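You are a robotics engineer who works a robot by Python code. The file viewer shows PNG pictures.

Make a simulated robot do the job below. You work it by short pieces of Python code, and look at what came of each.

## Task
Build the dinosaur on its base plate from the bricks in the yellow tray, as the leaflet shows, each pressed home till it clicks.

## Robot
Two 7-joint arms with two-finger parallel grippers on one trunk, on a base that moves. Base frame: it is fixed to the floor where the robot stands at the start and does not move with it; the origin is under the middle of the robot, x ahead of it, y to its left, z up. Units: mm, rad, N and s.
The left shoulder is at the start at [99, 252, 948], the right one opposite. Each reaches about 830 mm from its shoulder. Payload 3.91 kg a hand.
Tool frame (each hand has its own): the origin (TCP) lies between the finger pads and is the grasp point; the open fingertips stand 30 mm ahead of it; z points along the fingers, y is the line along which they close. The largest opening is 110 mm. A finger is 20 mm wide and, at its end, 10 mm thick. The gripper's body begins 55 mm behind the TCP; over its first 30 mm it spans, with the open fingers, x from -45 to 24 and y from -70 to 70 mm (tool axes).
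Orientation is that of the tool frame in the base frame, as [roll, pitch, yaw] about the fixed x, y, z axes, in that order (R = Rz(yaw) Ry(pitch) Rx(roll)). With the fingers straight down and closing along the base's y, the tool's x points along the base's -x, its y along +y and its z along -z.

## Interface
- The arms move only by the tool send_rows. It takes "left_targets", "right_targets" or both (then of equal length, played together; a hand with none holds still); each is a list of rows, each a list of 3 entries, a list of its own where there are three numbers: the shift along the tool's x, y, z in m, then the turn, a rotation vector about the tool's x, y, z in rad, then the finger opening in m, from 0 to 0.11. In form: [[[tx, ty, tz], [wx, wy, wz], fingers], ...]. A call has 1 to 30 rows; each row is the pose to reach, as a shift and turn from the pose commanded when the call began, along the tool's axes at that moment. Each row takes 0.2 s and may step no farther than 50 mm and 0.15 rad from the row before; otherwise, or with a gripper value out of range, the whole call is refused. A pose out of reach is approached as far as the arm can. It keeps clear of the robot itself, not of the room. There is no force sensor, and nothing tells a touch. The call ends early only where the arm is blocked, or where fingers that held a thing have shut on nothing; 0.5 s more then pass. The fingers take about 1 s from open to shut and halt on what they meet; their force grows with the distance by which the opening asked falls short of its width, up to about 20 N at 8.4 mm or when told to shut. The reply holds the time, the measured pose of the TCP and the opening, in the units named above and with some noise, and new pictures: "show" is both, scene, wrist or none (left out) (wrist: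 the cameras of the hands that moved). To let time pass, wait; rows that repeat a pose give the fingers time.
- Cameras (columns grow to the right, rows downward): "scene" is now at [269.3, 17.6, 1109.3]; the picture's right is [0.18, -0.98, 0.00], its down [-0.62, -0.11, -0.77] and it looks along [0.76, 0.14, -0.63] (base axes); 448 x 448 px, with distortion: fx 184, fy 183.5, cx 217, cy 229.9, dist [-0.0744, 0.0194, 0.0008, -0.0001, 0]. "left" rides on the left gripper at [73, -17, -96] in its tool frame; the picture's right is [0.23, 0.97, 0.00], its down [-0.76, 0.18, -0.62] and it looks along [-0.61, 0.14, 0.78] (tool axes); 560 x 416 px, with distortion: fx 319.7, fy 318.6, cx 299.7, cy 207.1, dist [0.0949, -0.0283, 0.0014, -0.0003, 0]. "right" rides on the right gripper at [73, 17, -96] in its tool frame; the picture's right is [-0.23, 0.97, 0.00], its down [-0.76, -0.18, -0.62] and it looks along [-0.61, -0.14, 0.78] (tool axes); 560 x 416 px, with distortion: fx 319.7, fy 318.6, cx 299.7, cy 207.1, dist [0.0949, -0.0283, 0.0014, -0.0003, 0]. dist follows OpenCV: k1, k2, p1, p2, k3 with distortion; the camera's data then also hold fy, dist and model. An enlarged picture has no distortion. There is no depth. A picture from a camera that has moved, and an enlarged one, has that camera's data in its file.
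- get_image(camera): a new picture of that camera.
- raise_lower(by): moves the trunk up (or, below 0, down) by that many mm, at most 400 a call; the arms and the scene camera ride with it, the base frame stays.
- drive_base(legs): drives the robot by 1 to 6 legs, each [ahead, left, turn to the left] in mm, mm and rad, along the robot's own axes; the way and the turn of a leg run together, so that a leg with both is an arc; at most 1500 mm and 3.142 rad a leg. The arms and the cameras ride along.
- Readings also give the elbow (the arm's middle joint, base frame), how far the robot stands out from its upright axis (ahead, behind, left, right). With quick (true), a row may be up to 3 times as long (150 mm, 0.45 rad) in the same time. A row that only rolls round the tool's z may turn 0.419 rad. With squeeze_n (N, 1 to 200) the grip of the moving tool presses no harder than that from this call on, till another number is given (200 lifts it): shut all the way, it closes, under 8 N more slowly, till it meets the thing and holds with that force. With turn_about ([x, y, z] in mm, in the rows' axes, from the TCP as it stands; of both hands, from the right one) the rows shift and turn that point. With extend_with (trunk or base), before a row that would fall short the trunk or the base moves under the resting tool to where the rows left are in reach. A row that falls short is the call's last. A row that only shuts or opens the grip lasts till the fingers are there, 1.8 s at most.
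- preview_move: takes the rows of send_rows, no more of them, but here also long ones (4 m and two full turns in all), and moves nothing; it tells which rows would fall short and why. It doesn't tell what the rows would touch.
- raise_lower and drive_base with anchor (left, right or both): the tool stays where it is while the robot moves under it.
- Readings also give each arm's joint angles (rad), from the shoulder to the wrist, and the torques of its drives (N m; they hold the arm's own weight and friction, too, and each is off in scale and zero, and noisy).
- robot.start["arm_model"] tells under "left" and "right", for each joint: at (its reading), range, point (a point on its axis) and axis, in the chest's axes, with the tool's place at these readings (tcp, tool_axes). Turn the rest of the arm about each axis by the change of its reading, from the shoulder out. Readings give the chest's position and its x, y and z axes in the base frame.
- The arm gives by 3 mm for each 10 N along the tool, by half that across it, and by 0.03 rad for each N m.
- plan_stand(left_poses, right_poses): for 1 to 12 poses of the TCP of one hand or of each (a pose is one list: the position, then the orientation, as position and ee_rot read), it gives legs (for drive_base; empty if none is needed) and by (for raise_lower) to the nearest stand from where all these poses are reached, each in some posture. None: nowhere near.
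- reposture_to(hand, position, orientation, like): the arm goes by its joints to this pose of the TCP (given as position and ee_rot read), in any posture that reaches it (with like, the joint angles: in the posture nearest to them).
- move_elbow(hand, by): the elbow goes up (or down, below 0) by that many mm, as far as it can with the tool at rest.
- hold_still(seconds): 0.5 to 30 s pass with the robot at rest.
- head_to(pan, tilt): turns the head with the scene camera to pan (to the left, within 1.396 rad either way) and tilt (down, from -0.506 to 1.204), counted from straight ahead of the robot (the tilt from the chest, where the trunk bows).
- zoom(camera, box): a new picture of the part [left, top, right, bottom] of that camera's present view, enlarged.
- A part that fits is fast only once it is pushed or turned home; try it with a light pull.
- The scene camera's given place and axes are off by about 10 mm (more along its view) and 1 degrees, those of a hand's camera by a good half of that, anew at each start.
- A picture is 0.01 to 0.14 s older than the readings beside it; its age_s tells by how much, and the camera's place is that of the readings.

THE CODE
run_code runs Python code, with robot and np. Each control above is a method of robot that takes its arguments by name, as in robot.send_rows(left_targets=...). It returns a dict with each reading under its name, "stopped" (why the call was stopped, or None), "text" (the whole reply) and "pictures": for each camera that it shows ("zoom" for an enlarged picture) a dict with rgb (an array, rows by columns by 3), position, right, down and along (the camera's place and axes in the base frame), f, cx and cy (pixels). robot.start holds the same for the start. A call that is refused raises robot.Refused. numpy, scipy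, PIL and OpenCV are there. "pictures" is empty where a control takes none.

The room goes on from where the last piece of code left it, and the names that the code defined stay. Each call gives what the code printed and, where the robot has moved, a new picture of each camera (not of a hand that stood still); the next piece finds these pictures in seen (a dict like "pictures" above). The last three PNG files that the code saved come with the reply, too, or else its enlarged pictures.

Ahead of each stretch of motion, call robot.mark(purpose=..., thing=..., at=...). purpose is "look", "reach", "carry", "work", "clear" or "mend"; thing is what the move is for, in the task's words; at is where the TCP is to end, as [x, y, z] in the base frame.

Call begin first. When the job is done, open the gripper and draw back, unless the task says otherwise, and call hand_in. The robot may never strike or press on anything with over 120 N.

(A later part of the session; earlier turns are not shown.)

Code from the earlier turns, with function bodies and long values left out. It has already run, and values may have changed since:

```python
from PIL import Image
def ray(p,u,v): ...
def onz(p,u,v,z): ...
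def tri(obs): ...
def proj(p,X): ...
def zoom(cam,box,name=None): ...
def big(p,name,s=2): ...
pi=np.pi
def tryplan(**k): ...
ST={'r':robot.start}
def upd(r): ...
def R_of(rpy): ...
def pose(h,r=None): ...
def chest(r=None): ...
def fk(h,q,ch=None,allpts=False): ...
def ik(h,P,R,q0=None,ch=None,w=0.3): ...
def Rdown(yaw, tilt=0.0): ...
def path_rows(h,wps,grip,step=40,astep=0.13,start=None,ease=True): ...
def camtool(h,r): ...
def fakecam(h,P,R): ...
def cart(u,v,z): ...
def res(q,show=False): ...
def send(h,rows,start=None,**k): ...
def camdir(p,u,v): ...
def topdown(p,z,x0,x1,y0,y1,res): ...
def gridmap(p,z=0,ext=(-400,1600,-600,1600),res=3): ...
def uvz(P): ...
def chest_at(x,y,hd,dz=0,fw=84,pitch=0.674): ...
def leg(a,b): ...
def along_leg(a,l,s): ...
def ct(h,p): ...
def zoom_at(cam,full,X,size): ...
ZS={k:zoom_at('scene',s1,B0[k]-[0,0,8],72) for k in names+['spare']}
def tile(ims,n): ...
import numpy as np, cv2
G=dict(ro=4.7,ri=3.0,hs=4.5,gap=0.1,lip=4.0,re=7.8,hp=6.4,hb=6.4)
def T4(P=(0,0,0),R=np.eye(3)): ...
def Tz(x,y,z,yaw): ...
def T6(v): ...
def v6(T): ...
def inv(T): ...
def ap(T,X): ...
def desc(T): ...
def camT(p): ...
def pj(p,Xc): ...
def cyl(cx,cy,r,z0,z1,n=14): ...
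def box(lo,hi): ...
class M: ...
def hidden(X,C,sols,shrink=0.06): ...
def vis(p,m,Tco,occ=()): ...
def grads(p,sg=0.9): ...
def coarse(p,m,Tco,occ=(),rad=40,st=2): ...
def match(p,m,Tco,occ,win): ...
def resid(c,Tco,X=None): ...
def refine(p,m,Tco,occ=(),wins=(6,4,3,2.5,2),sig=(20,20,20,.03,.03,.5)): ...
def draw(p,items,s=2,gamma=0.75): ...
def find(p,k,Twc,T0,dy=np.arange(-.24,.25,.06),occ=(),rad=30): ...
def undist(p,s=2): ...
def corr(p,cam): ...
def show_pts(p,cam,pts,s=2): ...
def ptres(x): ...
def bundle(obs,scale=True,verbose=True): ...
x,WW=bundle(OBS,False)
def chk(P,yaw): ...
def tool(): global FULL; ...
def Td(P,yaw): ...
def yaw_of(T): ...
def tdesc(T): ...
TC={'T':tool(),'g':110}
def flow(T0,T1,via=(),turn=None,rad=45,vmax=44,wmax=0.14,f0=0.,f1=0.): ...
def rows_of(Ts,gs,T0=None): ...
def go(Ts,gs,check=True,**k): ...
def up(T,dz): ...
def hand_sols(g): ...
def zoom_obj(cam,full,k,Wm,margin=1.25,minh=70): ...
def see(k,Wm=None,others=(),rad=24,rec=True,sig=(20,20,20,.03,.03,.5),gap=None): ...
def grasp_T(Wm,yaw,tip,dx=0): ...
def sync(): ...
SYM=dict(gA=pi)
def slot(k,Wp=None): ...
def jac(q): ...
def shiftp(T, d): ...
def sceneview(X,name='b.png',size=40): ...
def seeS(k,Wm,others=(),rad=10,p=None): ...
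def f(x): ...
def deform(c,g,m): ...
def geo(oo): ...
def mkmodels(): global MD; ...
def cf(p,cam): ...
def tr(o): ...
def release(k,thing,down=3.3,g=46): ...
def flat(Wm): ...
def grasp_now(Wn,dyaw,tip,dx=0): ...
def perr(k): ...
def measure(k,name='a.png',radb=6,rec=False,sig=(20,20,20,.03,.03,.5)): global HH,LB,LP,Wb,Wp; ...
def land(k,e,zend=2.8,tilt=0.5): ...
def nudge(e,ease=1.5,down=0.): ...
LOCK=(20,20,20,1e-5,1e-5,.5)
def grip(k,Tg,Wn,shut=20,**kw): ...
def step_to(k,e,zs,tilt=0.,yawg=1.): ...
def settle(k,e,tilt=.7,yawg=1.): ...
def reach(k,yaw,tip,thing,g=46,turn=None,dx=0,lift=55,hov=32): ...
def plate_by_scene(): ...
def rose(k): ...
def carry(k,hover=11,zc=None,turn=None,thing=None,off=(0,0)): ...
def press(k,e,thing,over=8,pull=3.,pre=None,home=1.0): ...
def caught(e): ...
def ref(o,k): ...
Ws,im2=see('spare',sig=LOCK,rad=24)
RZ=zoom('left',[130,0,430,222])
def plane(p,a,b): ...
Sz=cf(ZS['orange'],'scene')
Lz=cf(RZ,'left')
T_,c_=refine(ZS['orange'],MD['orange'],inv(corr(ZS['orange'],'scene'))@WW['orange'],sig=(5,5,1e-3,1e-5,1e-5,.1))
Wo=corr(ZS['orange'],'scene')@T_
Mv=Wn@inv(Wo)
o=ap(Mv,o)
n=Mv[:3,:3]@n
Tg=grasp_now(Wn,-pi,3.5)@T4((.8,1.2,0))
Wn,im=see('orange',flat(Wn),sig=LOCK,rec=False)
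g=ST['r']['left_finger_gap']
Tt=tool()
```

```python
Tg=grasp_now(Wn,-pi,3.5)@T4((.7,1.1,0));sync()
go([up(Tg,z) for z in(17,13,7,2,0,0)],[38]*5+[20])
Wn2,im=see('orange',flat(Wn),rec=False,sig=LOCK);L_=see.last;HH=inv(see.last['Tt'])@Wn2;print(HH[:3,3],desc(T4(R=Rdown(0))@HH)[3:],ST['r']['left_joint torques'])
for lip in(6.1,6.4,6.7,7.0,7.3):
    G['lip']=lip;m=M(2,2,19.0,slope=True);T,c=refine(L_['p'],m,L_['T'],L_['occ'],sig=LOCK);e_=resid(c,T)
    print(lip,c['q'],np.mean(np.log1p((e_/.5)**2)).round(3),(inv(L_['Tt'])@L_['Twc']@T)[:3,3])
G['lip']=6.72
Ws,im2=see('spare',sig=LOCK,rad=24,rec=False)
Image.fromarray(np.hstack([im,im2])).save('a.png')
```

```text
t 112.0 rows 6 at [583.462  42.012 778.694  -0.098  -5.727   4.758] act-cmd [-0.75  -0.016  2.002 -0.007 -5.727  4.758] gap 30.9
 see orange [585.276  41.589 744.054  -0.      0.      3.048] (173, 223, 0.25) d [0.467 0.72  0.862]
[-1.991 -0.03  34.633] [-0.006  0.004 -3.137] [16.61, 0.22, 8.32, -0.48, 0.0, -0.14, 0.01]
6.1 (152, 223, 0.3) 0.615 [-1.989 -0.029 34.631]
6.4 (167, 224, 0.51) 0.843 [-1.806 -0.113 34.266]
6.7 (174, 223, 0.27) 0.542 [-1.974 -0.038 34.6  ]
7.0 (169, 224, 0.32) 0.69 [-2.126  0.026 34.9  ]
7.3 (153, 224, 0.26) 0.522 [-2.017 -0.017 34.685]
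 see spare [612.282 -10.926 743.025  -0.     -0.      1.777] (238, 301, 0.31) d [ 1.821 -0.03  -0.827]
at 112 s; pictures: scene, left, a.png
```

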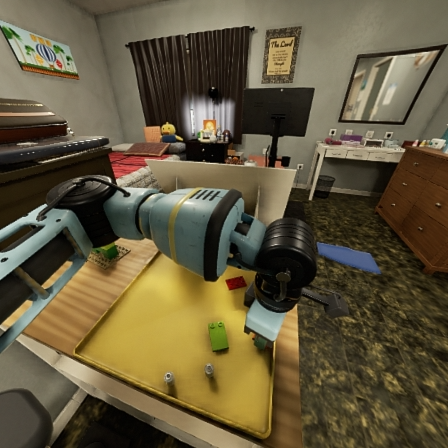

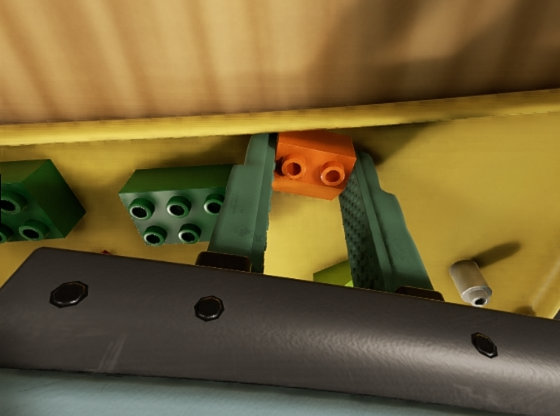

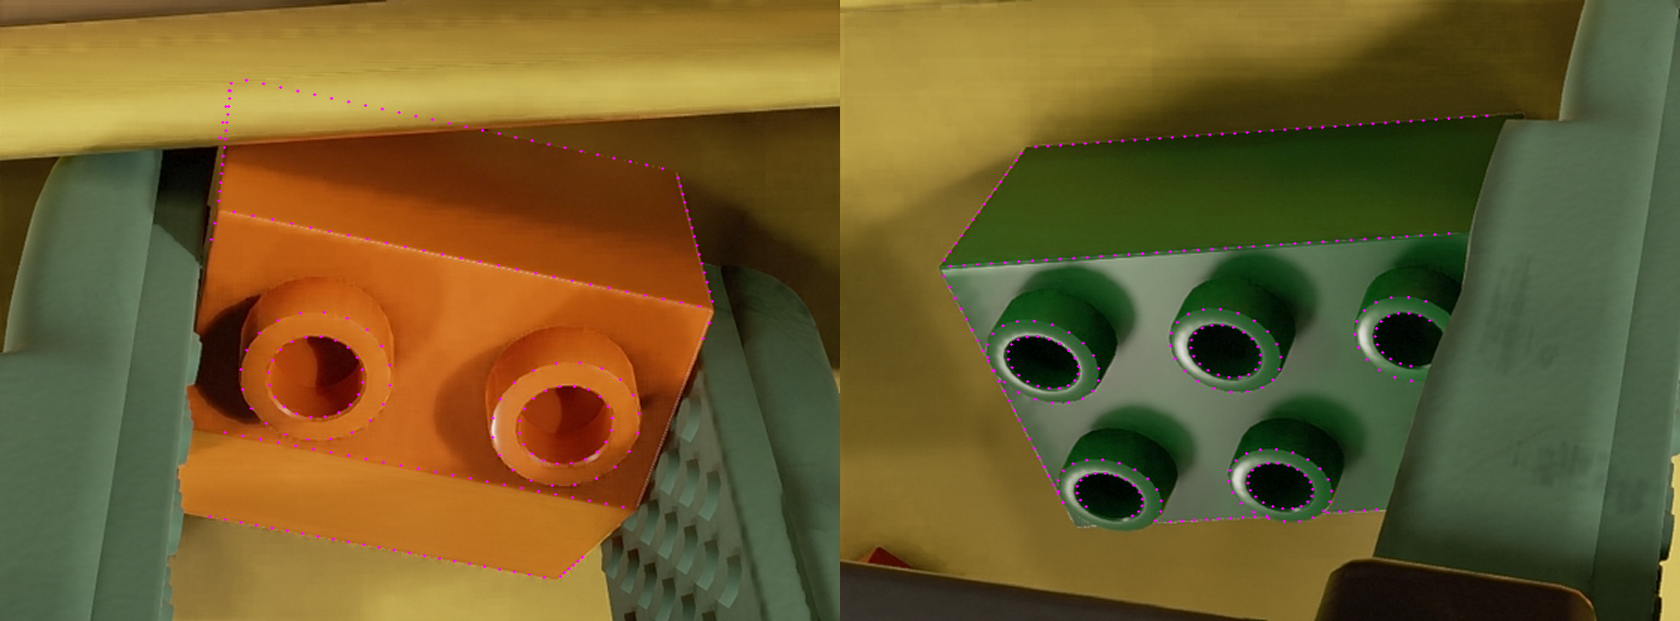

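```python
assert abs(yaw_of(slot('orange')@inv(HH)))<.2
r=carry('orange',thing='orange slope',hover=12);e=measure('orange');ref('limeB','orange')
```

```text
t 115.9 rows 17 at [1101.974   29.154  849.378    0.033   -1.802    5.377] act-cmd [ 1.558  1.165 -0.644  0.007  4.474  1.372] gap 30.9
 see orange [1103.822   29.086  814.843   -0.002    0.002   -3.103] (205, 224, 0.29) d [ 0.043 -0.042  0.107]
 slip [-0.041  0.043  0.107  0.002  0.004  0.   ]
 see plate [1119.074   27.574  739.191    0.001    0.005    0.031] (568, 577, 0.18) d [ 0.814 -0.73  -0.392]
 ERR [ 0.44   2.073 11.776  0.001 -0.007  0.008] torq [11.36, -3.16, 7.98, 0.8, 0.09, 0.03, -0.01]
 see limeB [1071.324   25.848  784.167   -0.003    0.005    0.034] (306, 350, 0.28) d [ 0.01  -0.19   0.147]
 REF [ 0.004 -0.19   0.147]
at 116 s; pictures: scene, left, a.png
```

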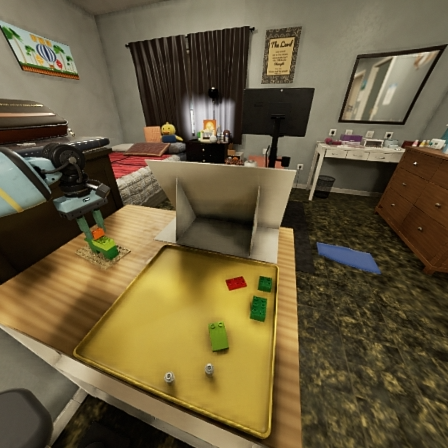

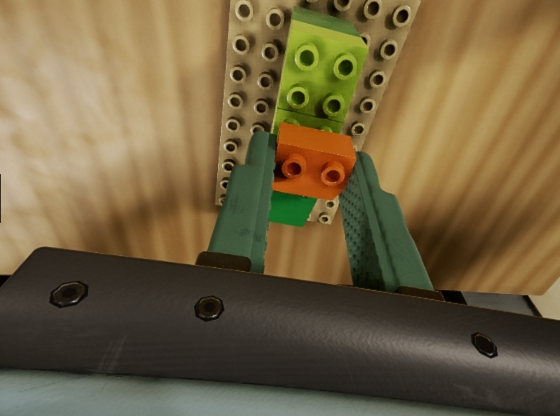

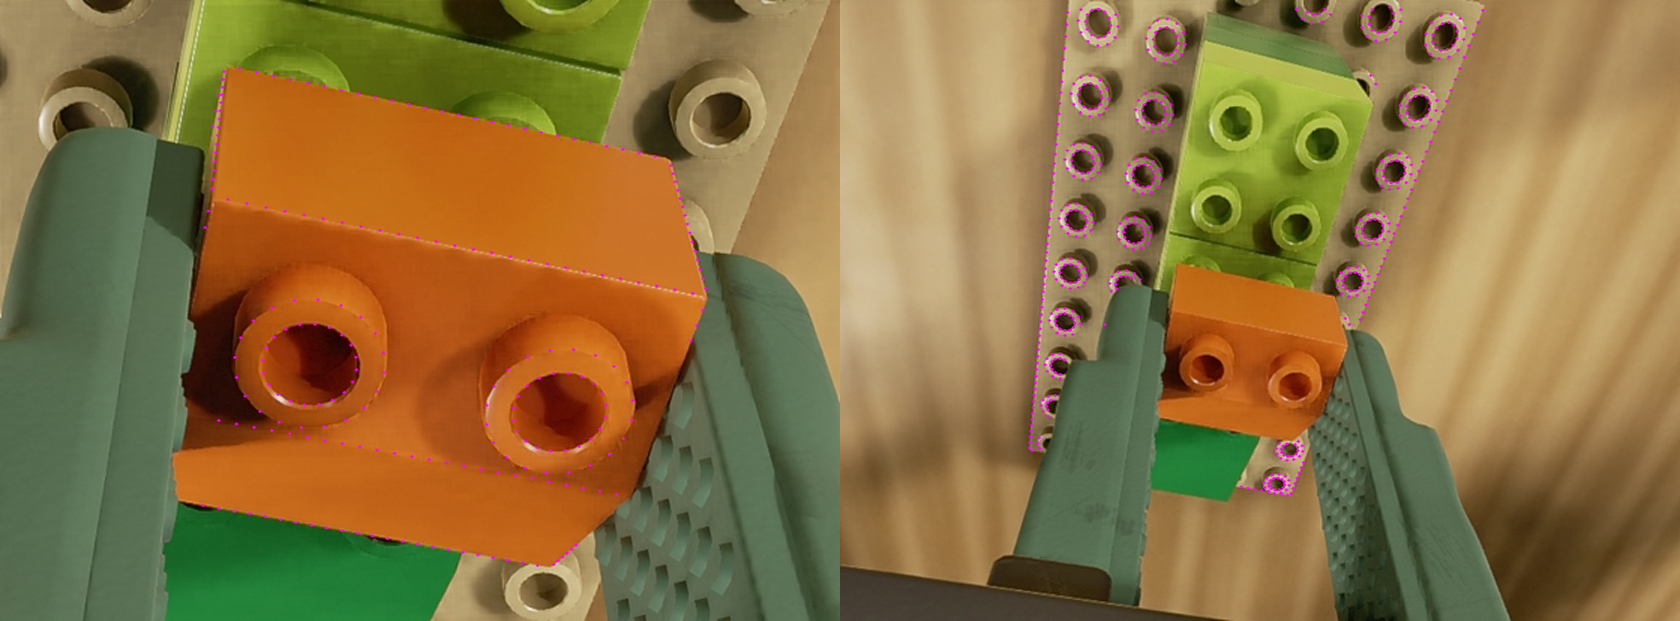

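```python
BIAS=np.array([.15,-.2,0])
e=settle('orange',e,tilt=.3)
if caught(e): e,dz=press('orange',e,'orange slope')
```

```text
t 116.6 rows 2 at [1101.224   26.426  845.58     0.026   -0.624    4.272] act-cmd [-0.607 -0.476  1.974  0.     1.59  -3.253] gap 30.9
 see orange [1103.037   26.385  811.135   -0.005    0.003   -3.109] (204, 224, 0.26) d [-0.073  0.001  0.088]
 slip [ 0.072 -0.003  0.088 -0.001 -0.001  0.001]
 see plate [1118.984   26.539  740.01     0.001    0.003    0.032] (542, 551, 0.18) d [ 0.724 -1.765  0.427]
 ERR [-0.168  0.458  7.273  0.003 -0.006 -0.   ] torq [11.0, -3.7, 7.7, -0.14, 0.04, -0.17, 0.08]
t 117.2 rows 2 at [1102.211   25.962  841.956    0.023   -3.54     3.86 ] act-cmd [ 0.649  0.183  0.949 -0.003 -2.917 -0.412] gap 30.9
 see orange [1104.009   25.777  807.562   -0.       0.003   -3.112] (200, 224, 0.25) d [-0.03  -0.039  0.051]
 slip [ 0.031  0.038  0.051  0.001 -0.    -0.   ]
 see plate [1119.874   26.62   739.828    0.       0.004    0.031] (528, 541, 0.19) d [ 1.613 -1.684  0.245]
 ERR [-0.14  -0.35   3.873  0.    -0.007 -0.001] torq [9.87, -3.04, 6.66, -0.14, -0.01, -0.13, 0.02]
t 118.2 rows 4 at [1101.638   26.855  838.187    0.025   -7.107    1.135] act-cmd [ 0.076  1.076  7.879 -0.001 -6.483 -3.137] gap 30.9
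 see orange [1103.72    26.633  803.576    0.001    0.007   -3.111] (197, 223, 0.22) d [ 0.19   0.082 -0.222]
 slip [-0.191 -0.077 -0.223 -0.002  0.002 -0.001]
 see plate [1119.409   27.421  739.473    0.001    0.003    0.032] (536, 547, 0.18) d [ 1.148 -0.883 -0.11 ]
 ERR [ 0.072 -0.226  0.249 -0.002 -0.011 -0.001] torq [4.53, -2.69, 3.33, 1.62, 0.82, -0.17, 0.05]
t 119.2 rows 3 at [1099.68    26.59   838.096    0.025   -1.297    3.877] act-cmd [-1.882  0.812 -3.211 -0.001 -0.673 -0.395] gap 30.9
 see orange [1101.685   26.561  803.458   -0.004    0.005   -3.112] (175, 198, 0.21) d [ 0.018 -0.008 -0.022]
 slip [-0.018  0.009 -0.022  0.001  0.    -0.   ]
 see plate [1117.217   27.686  739.272    0.005    0.006    0.032] (544, 553, 0.19) d [-1.043 -0.618 -0.311]
 ERR [ 0.073 -0.305  0.298 -0.001 -0.011 -0.002] torq [12.34, -3.32, 8.6, -0.07, 0.01, 0.01, -0.05]
 scene plate [1117.374   28.083  741.291    0.007    0.002    0.031] (906, 964, 0.29)
plate rose 1.7411654545209103
at 119 s; pictures: scene, left, a.png
```

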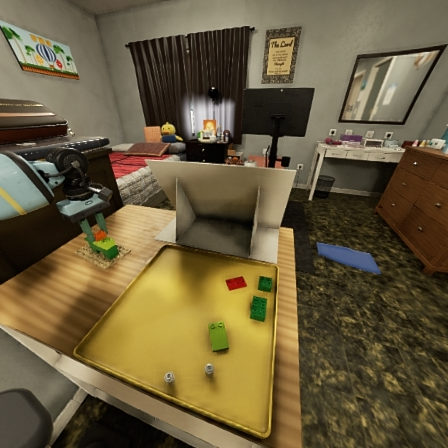

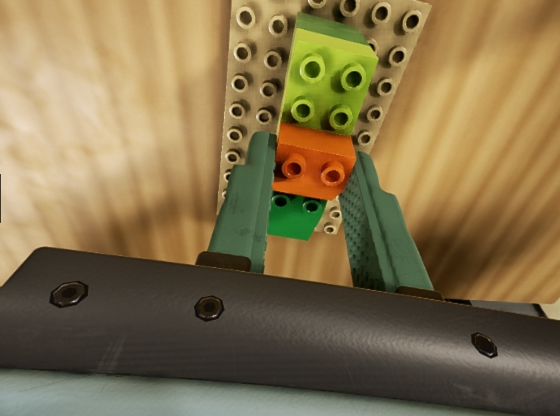

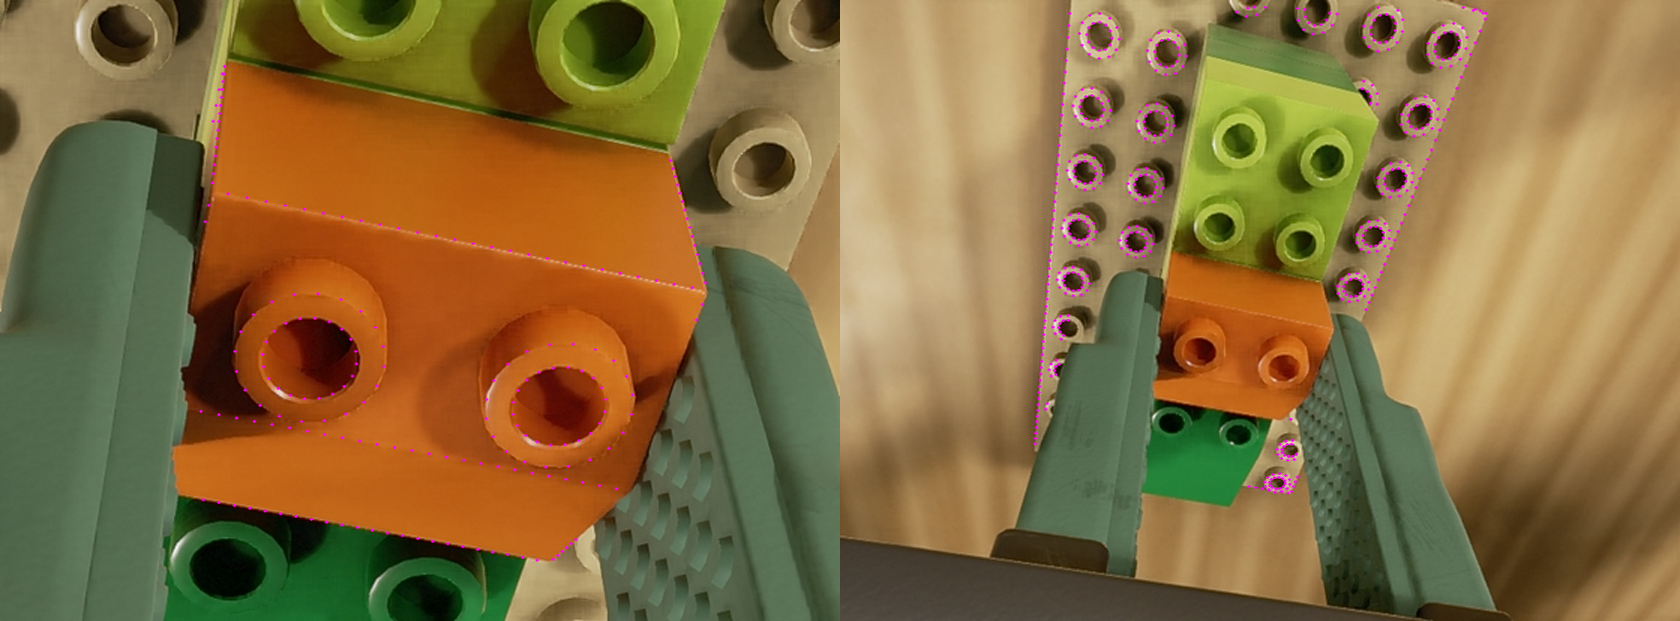

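```python
im0=release('orange','orange slope',down=2.2)
Wn,im=reach('gC',desc(WW['gC'])[5],4,'third green 2x2 brick (neck)',lift=45)
Image.fromarray(np.hstack([im0,im])).save('a.png');plate_by_scene()
```

```text
t 120.1 rows 2 at [1100.223   25.194  837.335    0.025   -2.004    4.545] act-cmd [-1.339 -0.585 -1.772 -0.001 -1.38   0.273] gap 45.9
 see plate [1117.693   25.828  738.773    0.       0.003    0.031] (560, 575, 0.17) d [-0.568 -2.476 -0.81 ]
 see orange [1102.033   25.068  802.897   -0.004    0.004   -3.11 ] (261, 289, 0.2) d [ 0.144 -0.246  0.277]
 SEAT [-0.136  0.25   0.278 -0.004  0.007  0.001]
t 123.6 rows 15 at [617.334 -82.973 811.726   0.212   0.126  -0.318] act-cmd [-0.609  1.751  1.873 -0.003  0.126 -0.318] gap 45.9
 see gC [619.321 -84.99  745.232  -0.      0.      0.214] (340, 361, 0.22) d [ 1.378 -0.265  1.38 ]
 scene plate [1118.158   27.151  739.066    0.001    0.003    0.029] (584, 967, 0.31)
 plate hidden, kept
at 124 s; pictures: scene, left, a.png
```

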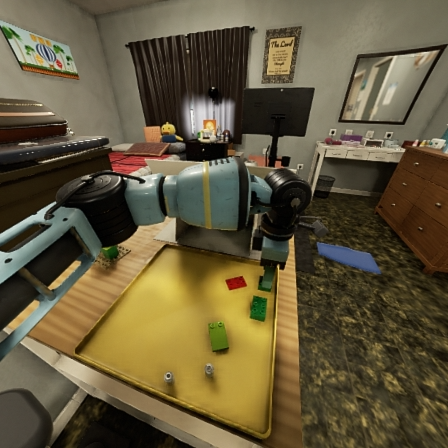

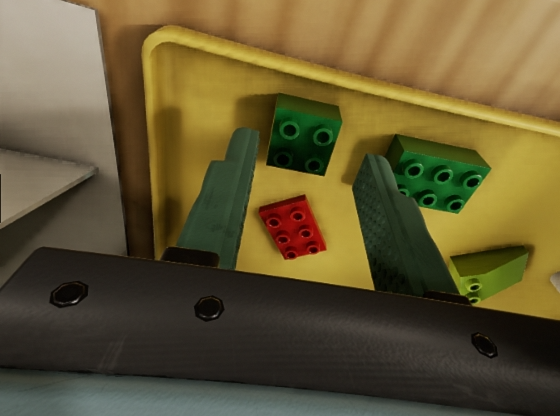

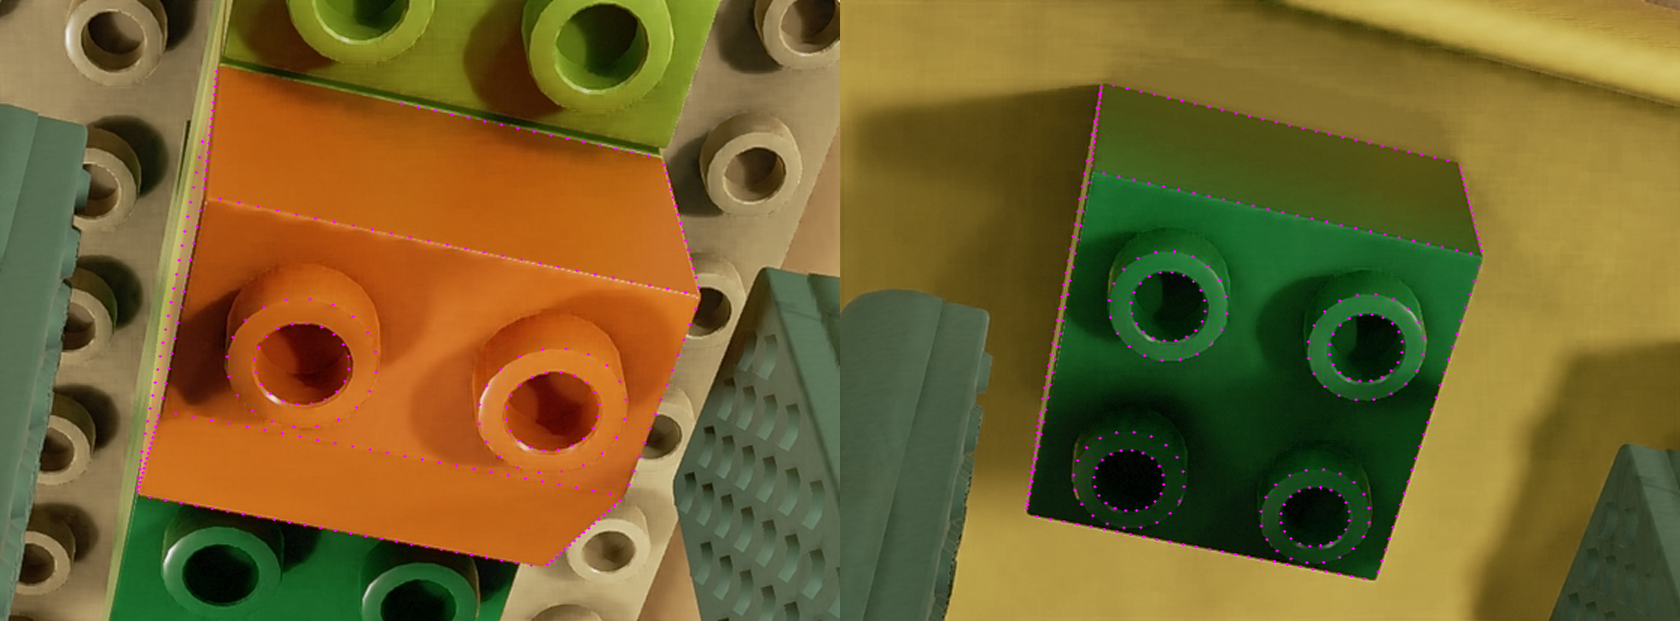

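```python
HH=grip('gC',grasp_now(Wn,0,4),Wn);SYM['gC']=pi
assert abs(yaw_of(slot('gC')@inv(HH)))<.2 and 28<ST['r']['left_finger_gap']<32
r=carry('gC',thing='third green 2x2 brick (neck)',off=(-6,0),hover=12);e=measure('gC')
```

```text
t 125.3 rows 6 at [620.055 -83.639 777.345   0.217   0.671  -0.343] act-cmd [ 0.734  1.351 -1.887  0.003  0.671 -0.343] gap 31.0
 see gC [619.172 -83.845 743.526  -0.      0.      0.222] (261, 284, 0.26) d [-0.149  1.144 -1.706]
 in hand [ 0.923 -0.031 33.818] [-0.001  0.     0.005]
t 128.7 rows 15 at [1066.476   24.383  850.292    0.027   -2.71     3.568] act-cmd [ 1.282 -2.241  1.09  -0.    -3.305  4.032] gap 31.0
 see gC [1065.328   24.199  816.588   -0.003    0.007    0.032] (250, 280, 0.2) d [-0.105 -0.037  0.111]
 slip [-0.107 -0.034  0.11   0.     0.003  0.001]
 see plate [1118.491   26.757  738.806    0.001    0.002    0.03 ] (554, 569, 0.17) d [ 0.231 -1.547 -0.777]
 ERR [-5.409 -0.907 13.849 -0.004  0.005  0.002] torq [11.51, -3.52, 7.82, 0.47, -0.02, -0.17, 0.06]
at 129 s; pictures: scene, left, b.png, a.png
```

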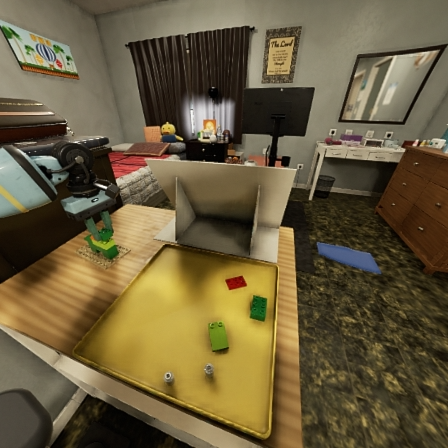

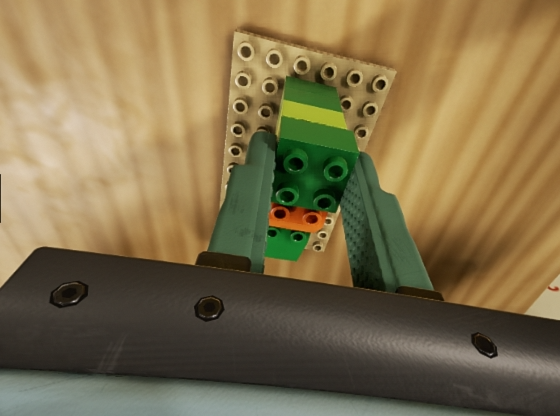

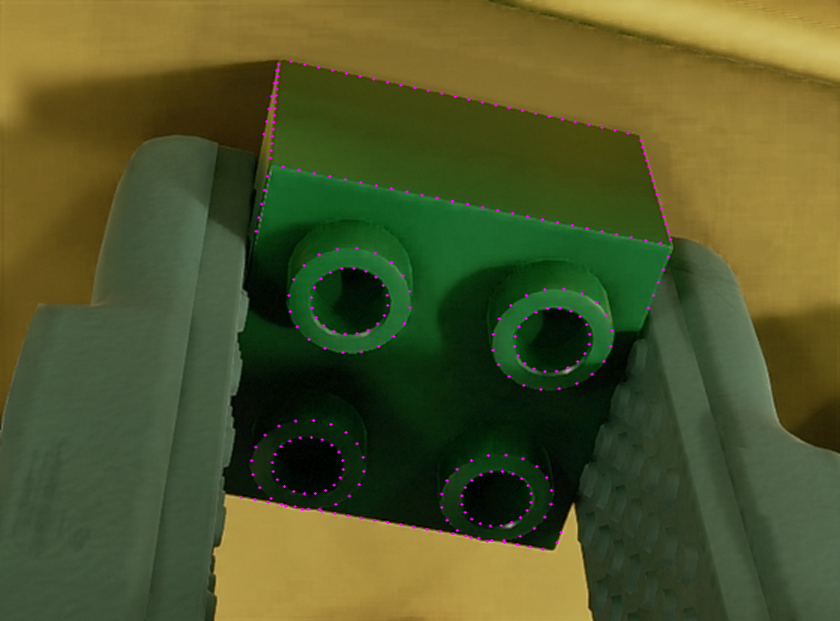

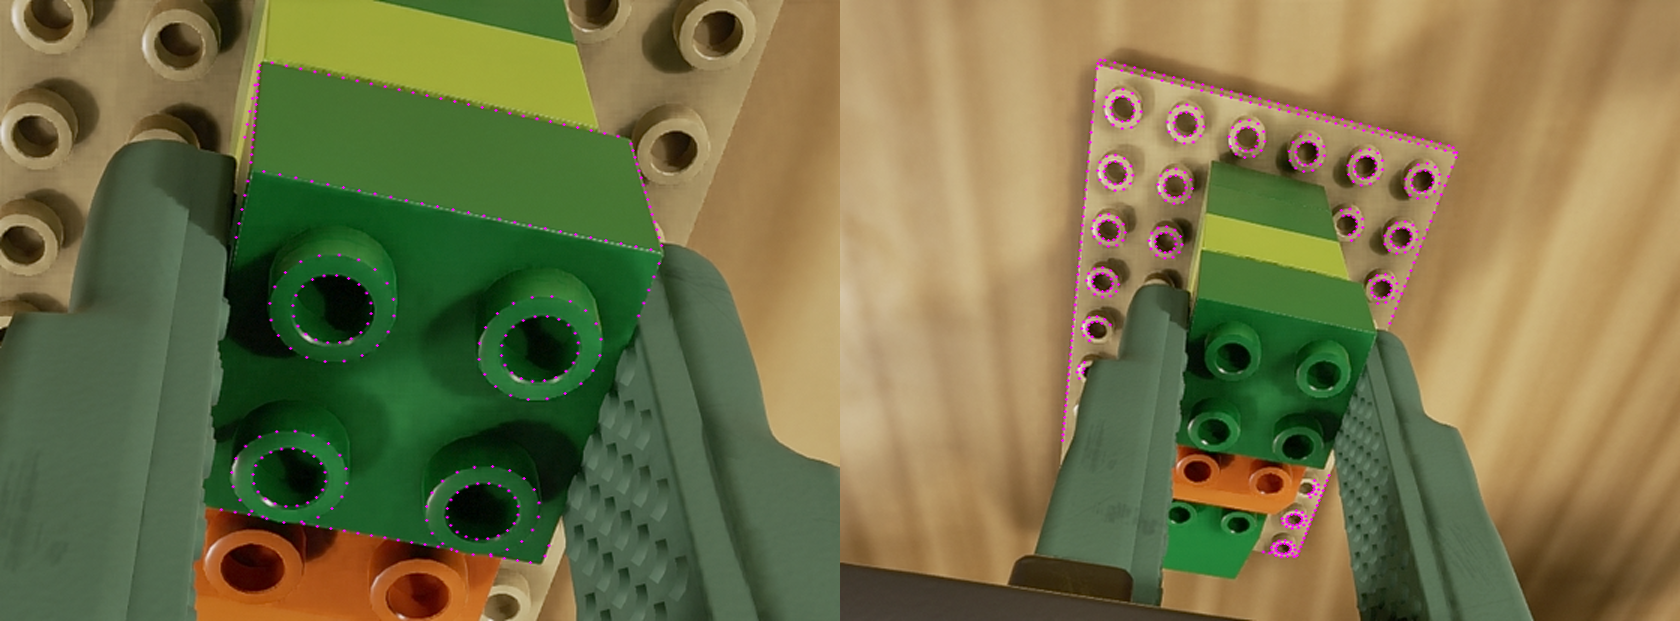

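```python
BIAS=np.array([.15,-.2,0])
e=settle('gC',e,tilt=.6)
if caught(e): e,dz=press('gC',e,'third green 2x2 brick (neck)')
```

```text
t 129.5 rows 2 at [1071.257   25.161  841.92     0.023    1.3     -2.702] act-cmd [-0.665 -0.027 -0.525 -0.002  1.751 -3.635] gap 31.0
 see gC [1070.257   25.073  808.302    0.       0.001    0.027] (255, 279, 0.18) d [-0.063 -0.044  0.092]
 slip [-0.064 -0.042  0.092 -0.001  0.    -0.001]
 see plate [1118.381   26.34   739.123    0.       0.002    0.032] (562, 580, 0.16) d [ 0.121 -1.963 -0.46 ]
 ERR [-0.269  0.267  5.289 -0.    -0.001 -0.005] torq [11.69, -2.37, 8.23, -0.14, -0.03, -0.16, 0.04]
t 130.2 rows 2 at [1071.257   24.296  840.319    0.03     2.46    -0.992] act-cmd [-0.434 -0.417  0.988  0.002  1.147  1.704] gap 31.0
 see gC [1070.222   24.332  806.607    0.004    0.004    0.036] (243, 280, 0.25) d [ 0.022  0.093 -0.096]
 slip [ 0.025  0.092 -0.096  0.003  0.002  0.002]
 see plate [1117.931   26.128  739.329    0.001    0.003    0.033] (558, 571, 0.15) d [-0.33  -2.176 -0.254]
 ERR [ 0.088 -0.152  3.357  0.003  0.002  0.003] torq [10.61, -2.7, 7.23, 0.71, -0.03, -0.22, -0.06]
t 131.2 rows 4 at [1072.133   23.894  836.917    0.03    -4.824   -7.007] act-cmd [ 0.442 -0.818  8.286  0.002 -6.138 -4.311] gap 31.0
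 see gC [1071.274   23.616  803.278   -0.005   -0.002    0.034] (200, 236, 0.22) d [-0.027 -0.068  0.077]
 slip [-0.03  -0.067  0.077 -0.002 -0.    -0.001]
 see plate [1119.168   25.385  739.245   -0.001    0.002    0.033] (532, 550, 0.16) d [ 0.907 -2.919 -0.338]
 ERR [-0.055 -0.267  0.136 -0.004 -0.004  0.002] torq [5.38, -2.44, 2.94, 1.15, 0.67, -0.12, 0.05]
t 132.4 rows 3 at [1071.546   23.809  839.874    0.03     0.499   -0.888] act-cmd [-0.144 -0.904  0.243  0.002 -0.814  1.808] gap 31.0
 see gC [1070.605   23.687  806.274    0.      -0.002    0.032] (258, 283, 0.15) d [ 0.123 -0.023  0.036]
 slip [ 0.122 -0.028  0.036 -0.    -0.005 -0.002]
 see plate [1118.147   25.73   742.08     0.002    0.004    0.032] (548, 565, 0.16) d [-0.114 -2.574  2.497]
 ERR [ 0.14  -0.388  0.19  -0.001 -0.006 -0.   ] torq [12.96, -3.57, 8.69, 0.25, -0.12, 0.0, 0.02]
 scene plate [1117.715   27.964  741.613    0.005    0.002    0.034] (911, 967, 0.28)
plate rose 2.0628008813439465
at 132 s; pictures: scene, left, a.png
```

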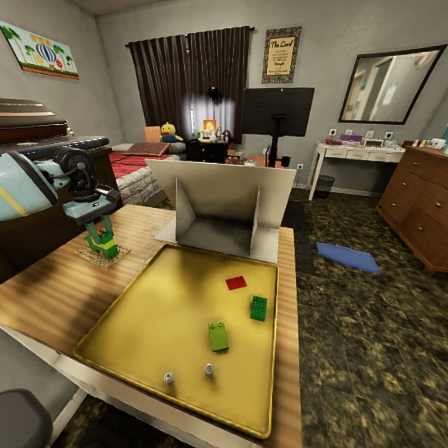

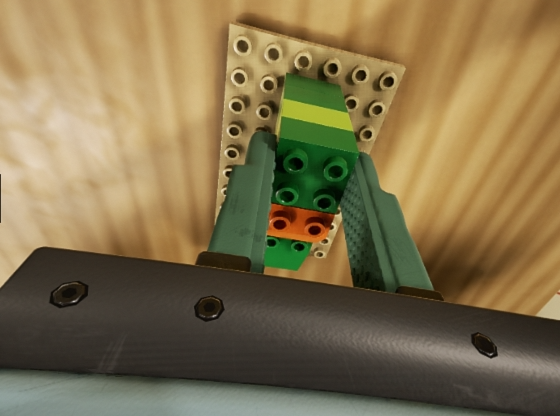

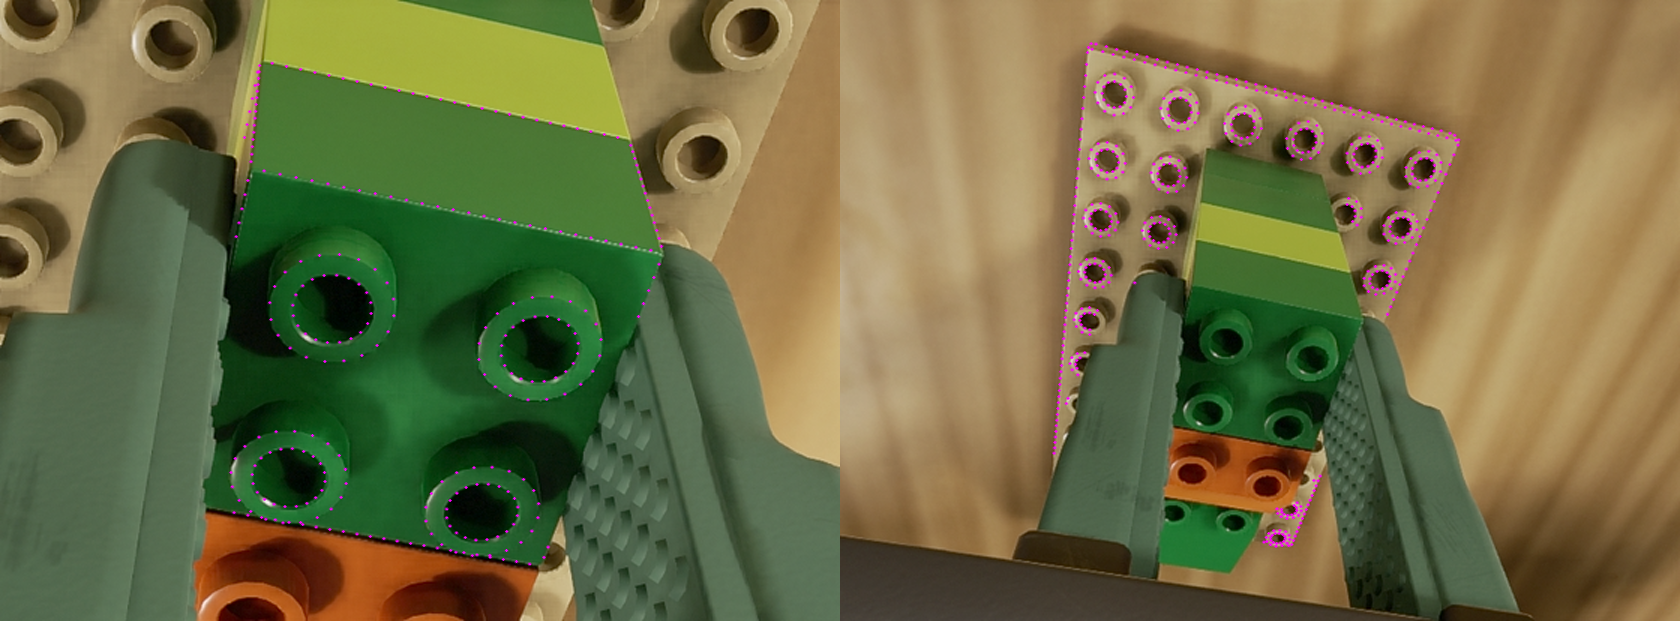

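```python
im0=release('gC','third green 2x2 brick (neck)',down=2.6)
Wn,im=reach('red',desc(WW['red'])[5],1.3,'red 2x3 plate',lift=45,dx=8,hov=16)
Image.fromarray(np.hstack([im0,im])).save('b.png');plate_by_scene()
Tg=grasp_now(Wn,0,1.6,8);sync();go([up(Tg,z) for z in(10,3,0)],46)
Wn,im=see('red',flat(Wn),sig=LOCK,rec=False);print(desc(inv(grasp_now(Wn,0,0,8))@tool()),ST['r']['left_joint torques']);Image.fromarray(im).save('a.png')
```

```text
t 133.3 rows 2 at [1072.061   25.149  836.438    0.03     1.698   -0.068] act-cmd [ 0.371  0.437 -0.594  0.003  0.384  2.628] gap 45.9
 see plate [1118.62    26.903  738.545    0.001    0.003    0.033] (561, 583, 0.17) d [ 0.36  -1.401 -1.038]
 see gC [1070.976   25.005  802.697    0.005   -0.001    0.034] (304, 337, 0.18) d [ 0.131 -0.28   0.203]
 SEAT [ 0.121 -0.284  0.204  0.004 -0.004  0.001]
t 136.3 rows 13 at [690.771 -52.354 791.869   0.769  -0.888  -7.952] act-cmd [-0.466  0.379  0.717 -0.001 -0.888 -7.952] gap 45.9
 see red [686.31  -58.365 744.831  -0.     -0.      0.773] (375, 450, 0.22) d [ 0.814 -0.063  0.979]
 scene plate [1118.067   27.503  739.57     0.003   -0.001    0.034] (916, 968, 0.3)
t 137.1 rows 3 at [691.459 -52.157 775.881   0.771   3.508   3.479] act-cmd [-0.58   0.625 -0.55  -0.002  3.508  3.479] gap 45.9
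 see red [686.392 -57.348 744.311  -0.      0.      0.774] (410, 450, 0.28) d [ 0.082  1.017 -0.52 ]
[ 0.748  0.171 -1.57  -0.005  0.     0.003] [18.44, 0.0, 8.02, -0.06, -0.08, -0.15, 0.01]
at 137 s; pictures: scene, left, b.png, a.png
```

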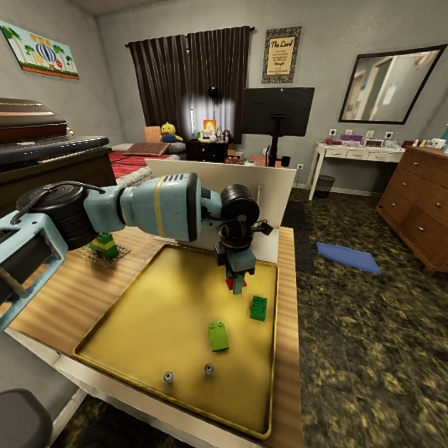

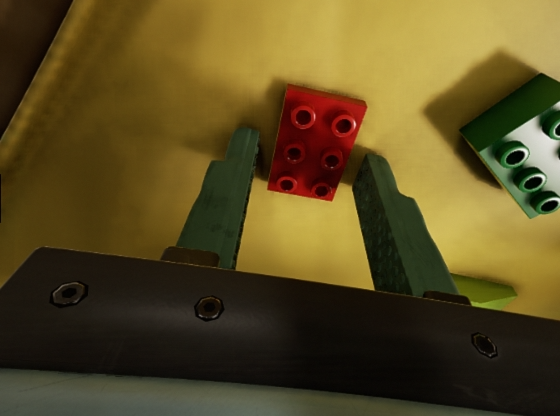

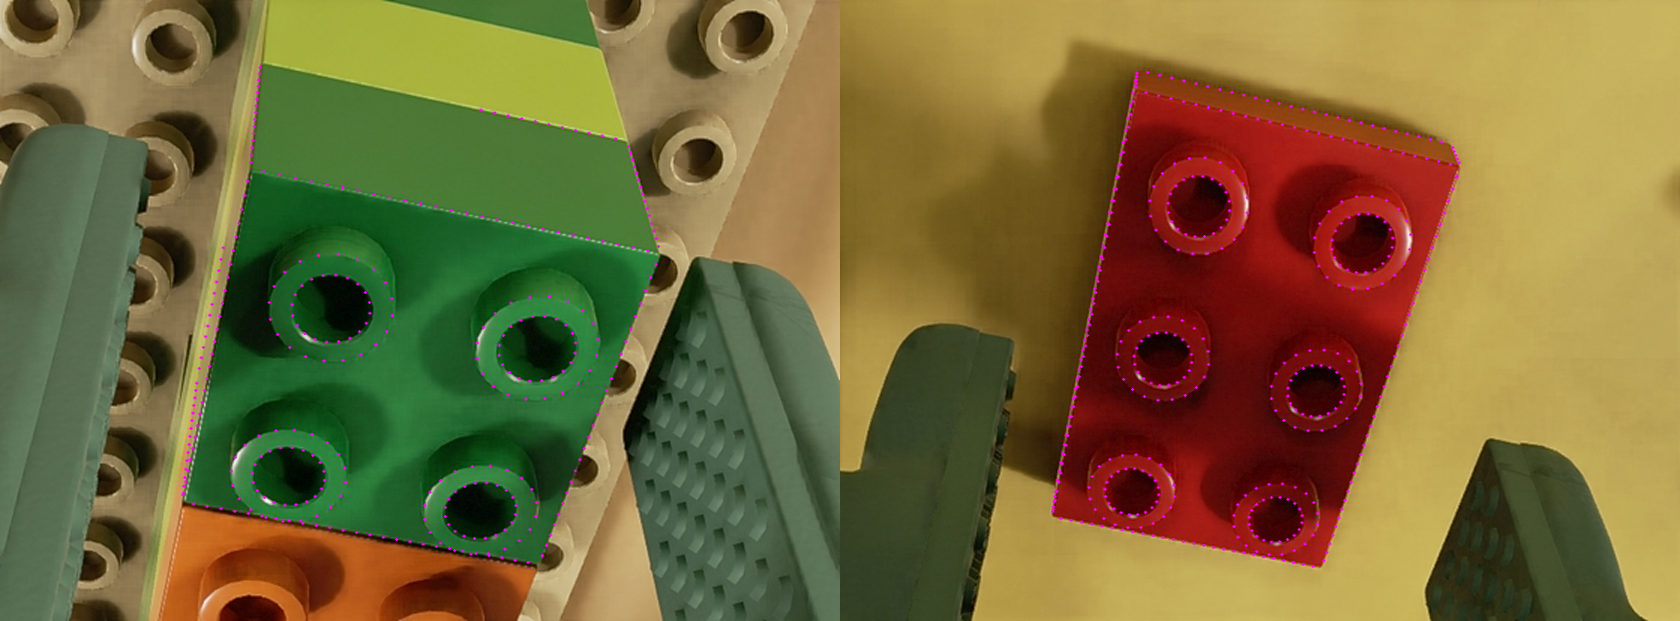

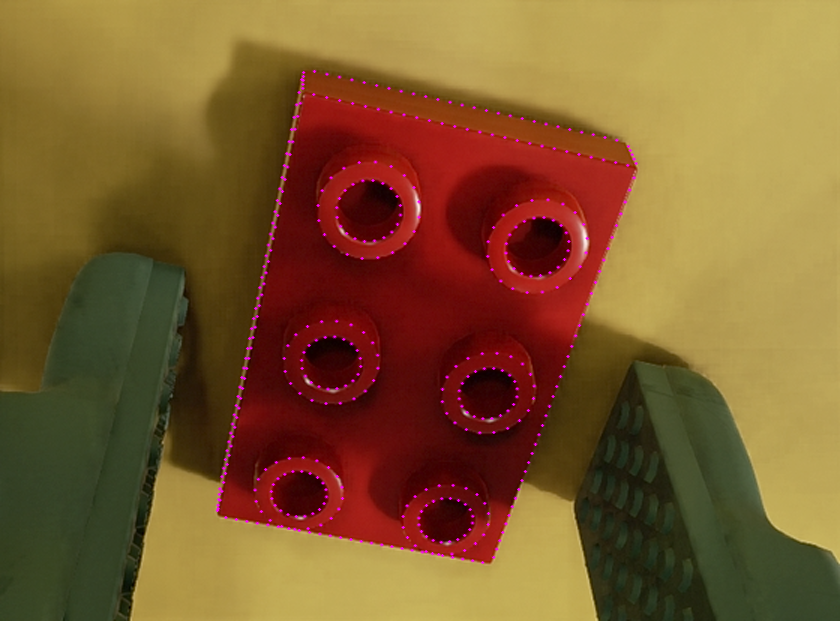

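```python
go([TC['T']],20)
Wn2,im=see('red',flat(Wn),rec=False);HH=inv(see.last['Tt'])@Wn2;print(HH[:3,3],desc(T4(R=Rdown(0))@HH)[3:]);SYM['red']=pi
assert abs(yaw_of(slot('red')@inv(HH)))<.2 and 28<ST['r']['left_finger_gap']<32 and abs(desc(Wn2)[3:5]).max()<.04
r=carry('red',thing='red 2x3 plate',off=(-1,0),hover=12);e=measure('red')
```

```text
t 137.9 rows 1 at [691.359 -52.066 775.875   0.771   3.442   3.527] act-cmd [-0.679  0.716 -0.556 -0.002  3.442  3.527] gap 31.1
 see red [686.163 -57.043 744.266  -0.005  -0.      0.774] (347, 379, 0.25) d [-0.229  0.305 -0.046]
[ 7.191 -0.107 31.61 ] [-0.01  -0.     0.003]
t 141.2 rows 14 at [1066.908   26.742  865.982    0.036   13.838    1.367] act-cmd [-1.395  1.152 -0.195  0.006  3.684  0.744] gap 31.1
 see red [1059.6     26.768  834.534    0.005    0.001    0.038] (346, 380, 0.19) d [-0.083 -0.045  0.154]
 slip [-0.085 -0.041  0.154  0.002  0.    -0.001]
 see plate [1117.759   27.743  739.365    0.001    0.003    0.034] (597, 611, 0.17) d [-0.308  0.24  -0.205]
 ERR [-2.412  1.144 12.012  0.004 -0.002  0.004] torq [11.66, -3.4, 7.47, 0.58, 0.02, -0.15, 0.02]
at 141 s; pictures: scene, left, a.png
```

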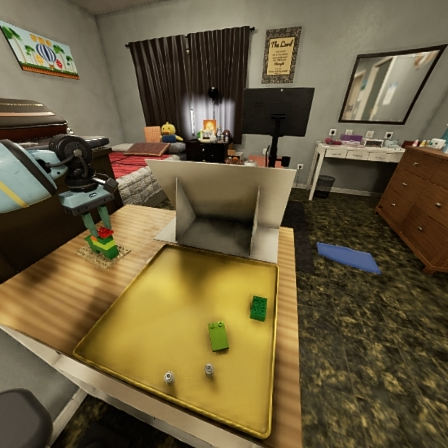

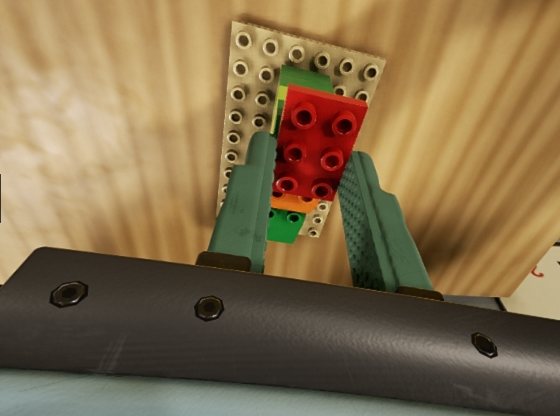

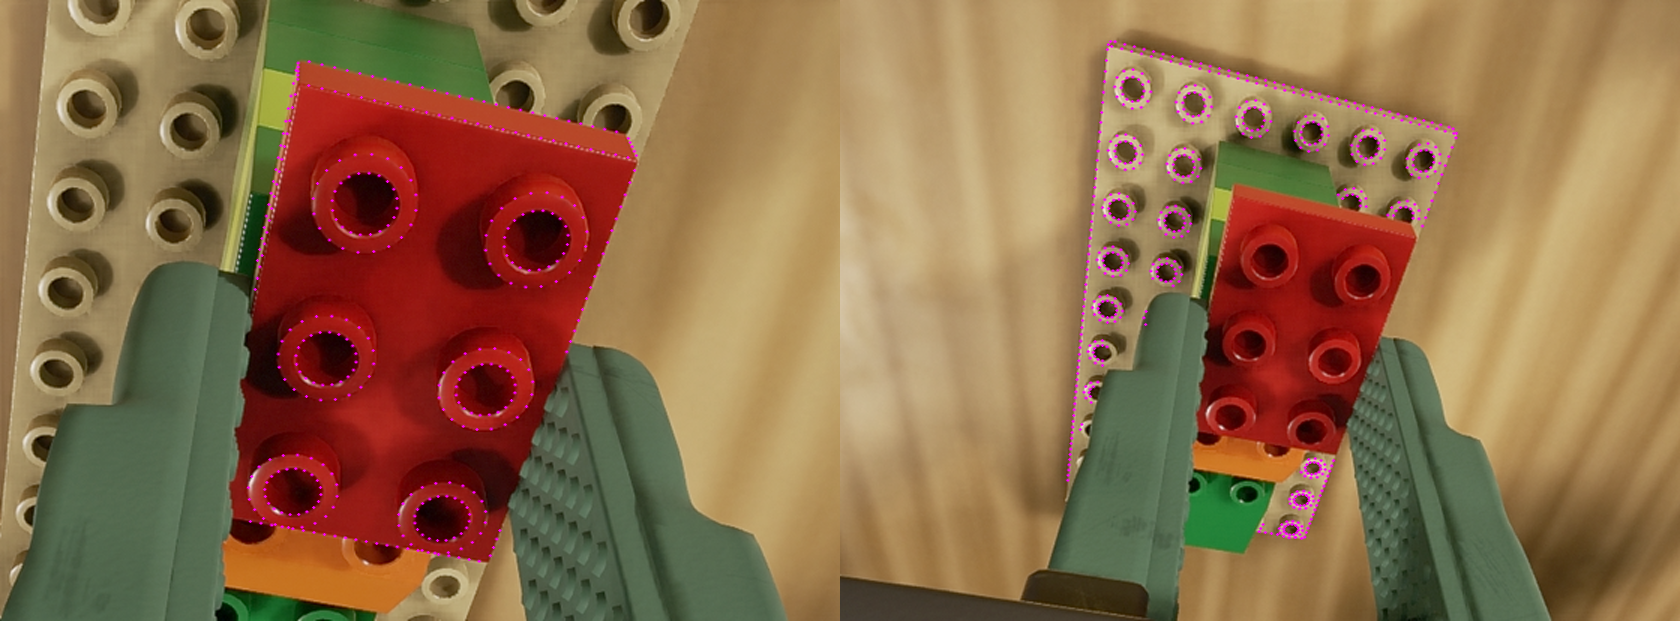

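```python
BIAS=np.array([.15,-.3,0])
e=settle('red',e,tilt=.8)
if caught(e): e,dz=press('red',e,'red 2x3 plate',over=7)
p=sceneview(slot('red')[:3,3],'c.png',50)
```

```text
t 141.8 rows 2 at [1071.879   24.804  859.677    0.028    5.811    3.258] act-cmd [ 2.322 -0.653 -0.283 -0.004 -4.799  0.661] gap 31.1
 see red [1064.56    24.671  828.185    0.       0.002    0.03 ] (343, 380, 0.21) d [ 0.052  0.036 -0.059]
 slip [ 0.053  0.035 -0.059  0.002 -0.001  0.   ]
 see plate [1119.494   27.14   739.803    0.001    0.002    0.033] (592, 609, 0.18) d [ 1.427 -0.363  0.233]
 ERR [ 0.879 -0.601  5.297 -0.001  0.    -0.003] torq [12.03, -3.16, 7.85, 0.24, -0.18, 0.01, 0.05]
t 142.5 rows 2 at [1070.159   26.294  858.014    0.03     3.202    2.044] act-cmd [-0.981  1.213  0.935  0.002 -2.608 -1.214] gap 31.1
 see red [1062.826   26.033  826.592   -0.005    0.002    0.032] (338, 380, 0.21) d [-0.053 -0.032  0.079]
 slip [-0.054 -0.03   0.079 -0.002  0.002  0.   ]
 see plate [1118.645   27.213  739.175   -0.       0.002    0.035] (585, 607, 0.17) d [ 0.578 -0.289 -0.395]
 ERR [-0.036  0.748  4.283 -0.004 -0.    -0.003] torq [9.93, -2.45, 6.84, 0.88, 0.13, -0.11, 0.13]
t 143.1 rows 2 at [1070.73    24.368  856.999    0.029    6.896    4.648] act-cmd [-0.694  0.621 -0.081  0.001  1.086  1.39 ] gap 31.1
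 see red [1063.336   24.246  825.57     0.       0.003    0.031] (347, 380, 0.21) d [ 0.021  0.015 -0.025]
 slip [ 0.022  0.015 -0.025  0.001 -0.001 -0.001]
 see plate [1118.919   26.518  738.796    0.001    0.003    0.031] (583, 599, 0.16) d [ 0.852 -0.985 -0.774]
 ERR [ 0.121 -0.446  3.613 -0.001  0.001 -0.   ] torq [10.39, -3.3, 7.08, 0.14, -0.28, -0.34, -0.02]
t 144.1 rows 4 at [1069.674   24.657  853.489    0.026    1.596    4.74 ] act-cmd [-1.75   0.911  6.109 -0.002 -4.215  1.482] gap 31.1
 see red [1062.264   24.398  822.107   -0.005    0.003    0.028] (337, 380, 0.23) d [-0.012  0.008  0.046]
 slip [-0.012  0.008  0.046 -0.    -0.001  0.   ]
 see plate [1117.758   26.361  738.589   -0.001    0.005    0.029] (579, 594, 0.18) d [-0.309 -1.142 -0.981]
 ERR [ 0.095 -0.455  0.265 -0.004 -0.001 -0.001] torq [5.08, -2.16, 3.49, 0.12, -0.41, -0.58, -0.05]
t 145.0 rows 3 at [1072.128   24.68   855.175    0.029    6.887    3.596] act-cmd [ 0.704  0.933 -2.205  0.001  1.077  0.338] gap 31.1
 see red [1064.755   24.563  823.78     0.001    0.002    0.031] (337, 380, 0.22) d [ 0.    -0.002 -0.003]
 slip [ 0.    -0.002 -0.003  0.001  0.     0.   ]
 see plate [1120.368   26.989  740.3      0.002    0.003    0.032] (580, 599, 0.16) d [ 2.301 -0.514  0.73 ]
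 ERR [ 0.092 -0.445  0.317 -0.002 -0.001 -0.001] torq [12.64, -3.27, 8.29, 0.16, -0.03, 0.0, -0.01]
 scene plate [1119.122   27.804  740.97     0.003    0.001    0.032] (904, 959, 0.29)
plate rose 1.4197384370339705
at 145 s; pictures: scene, left, a.png, c.png
```

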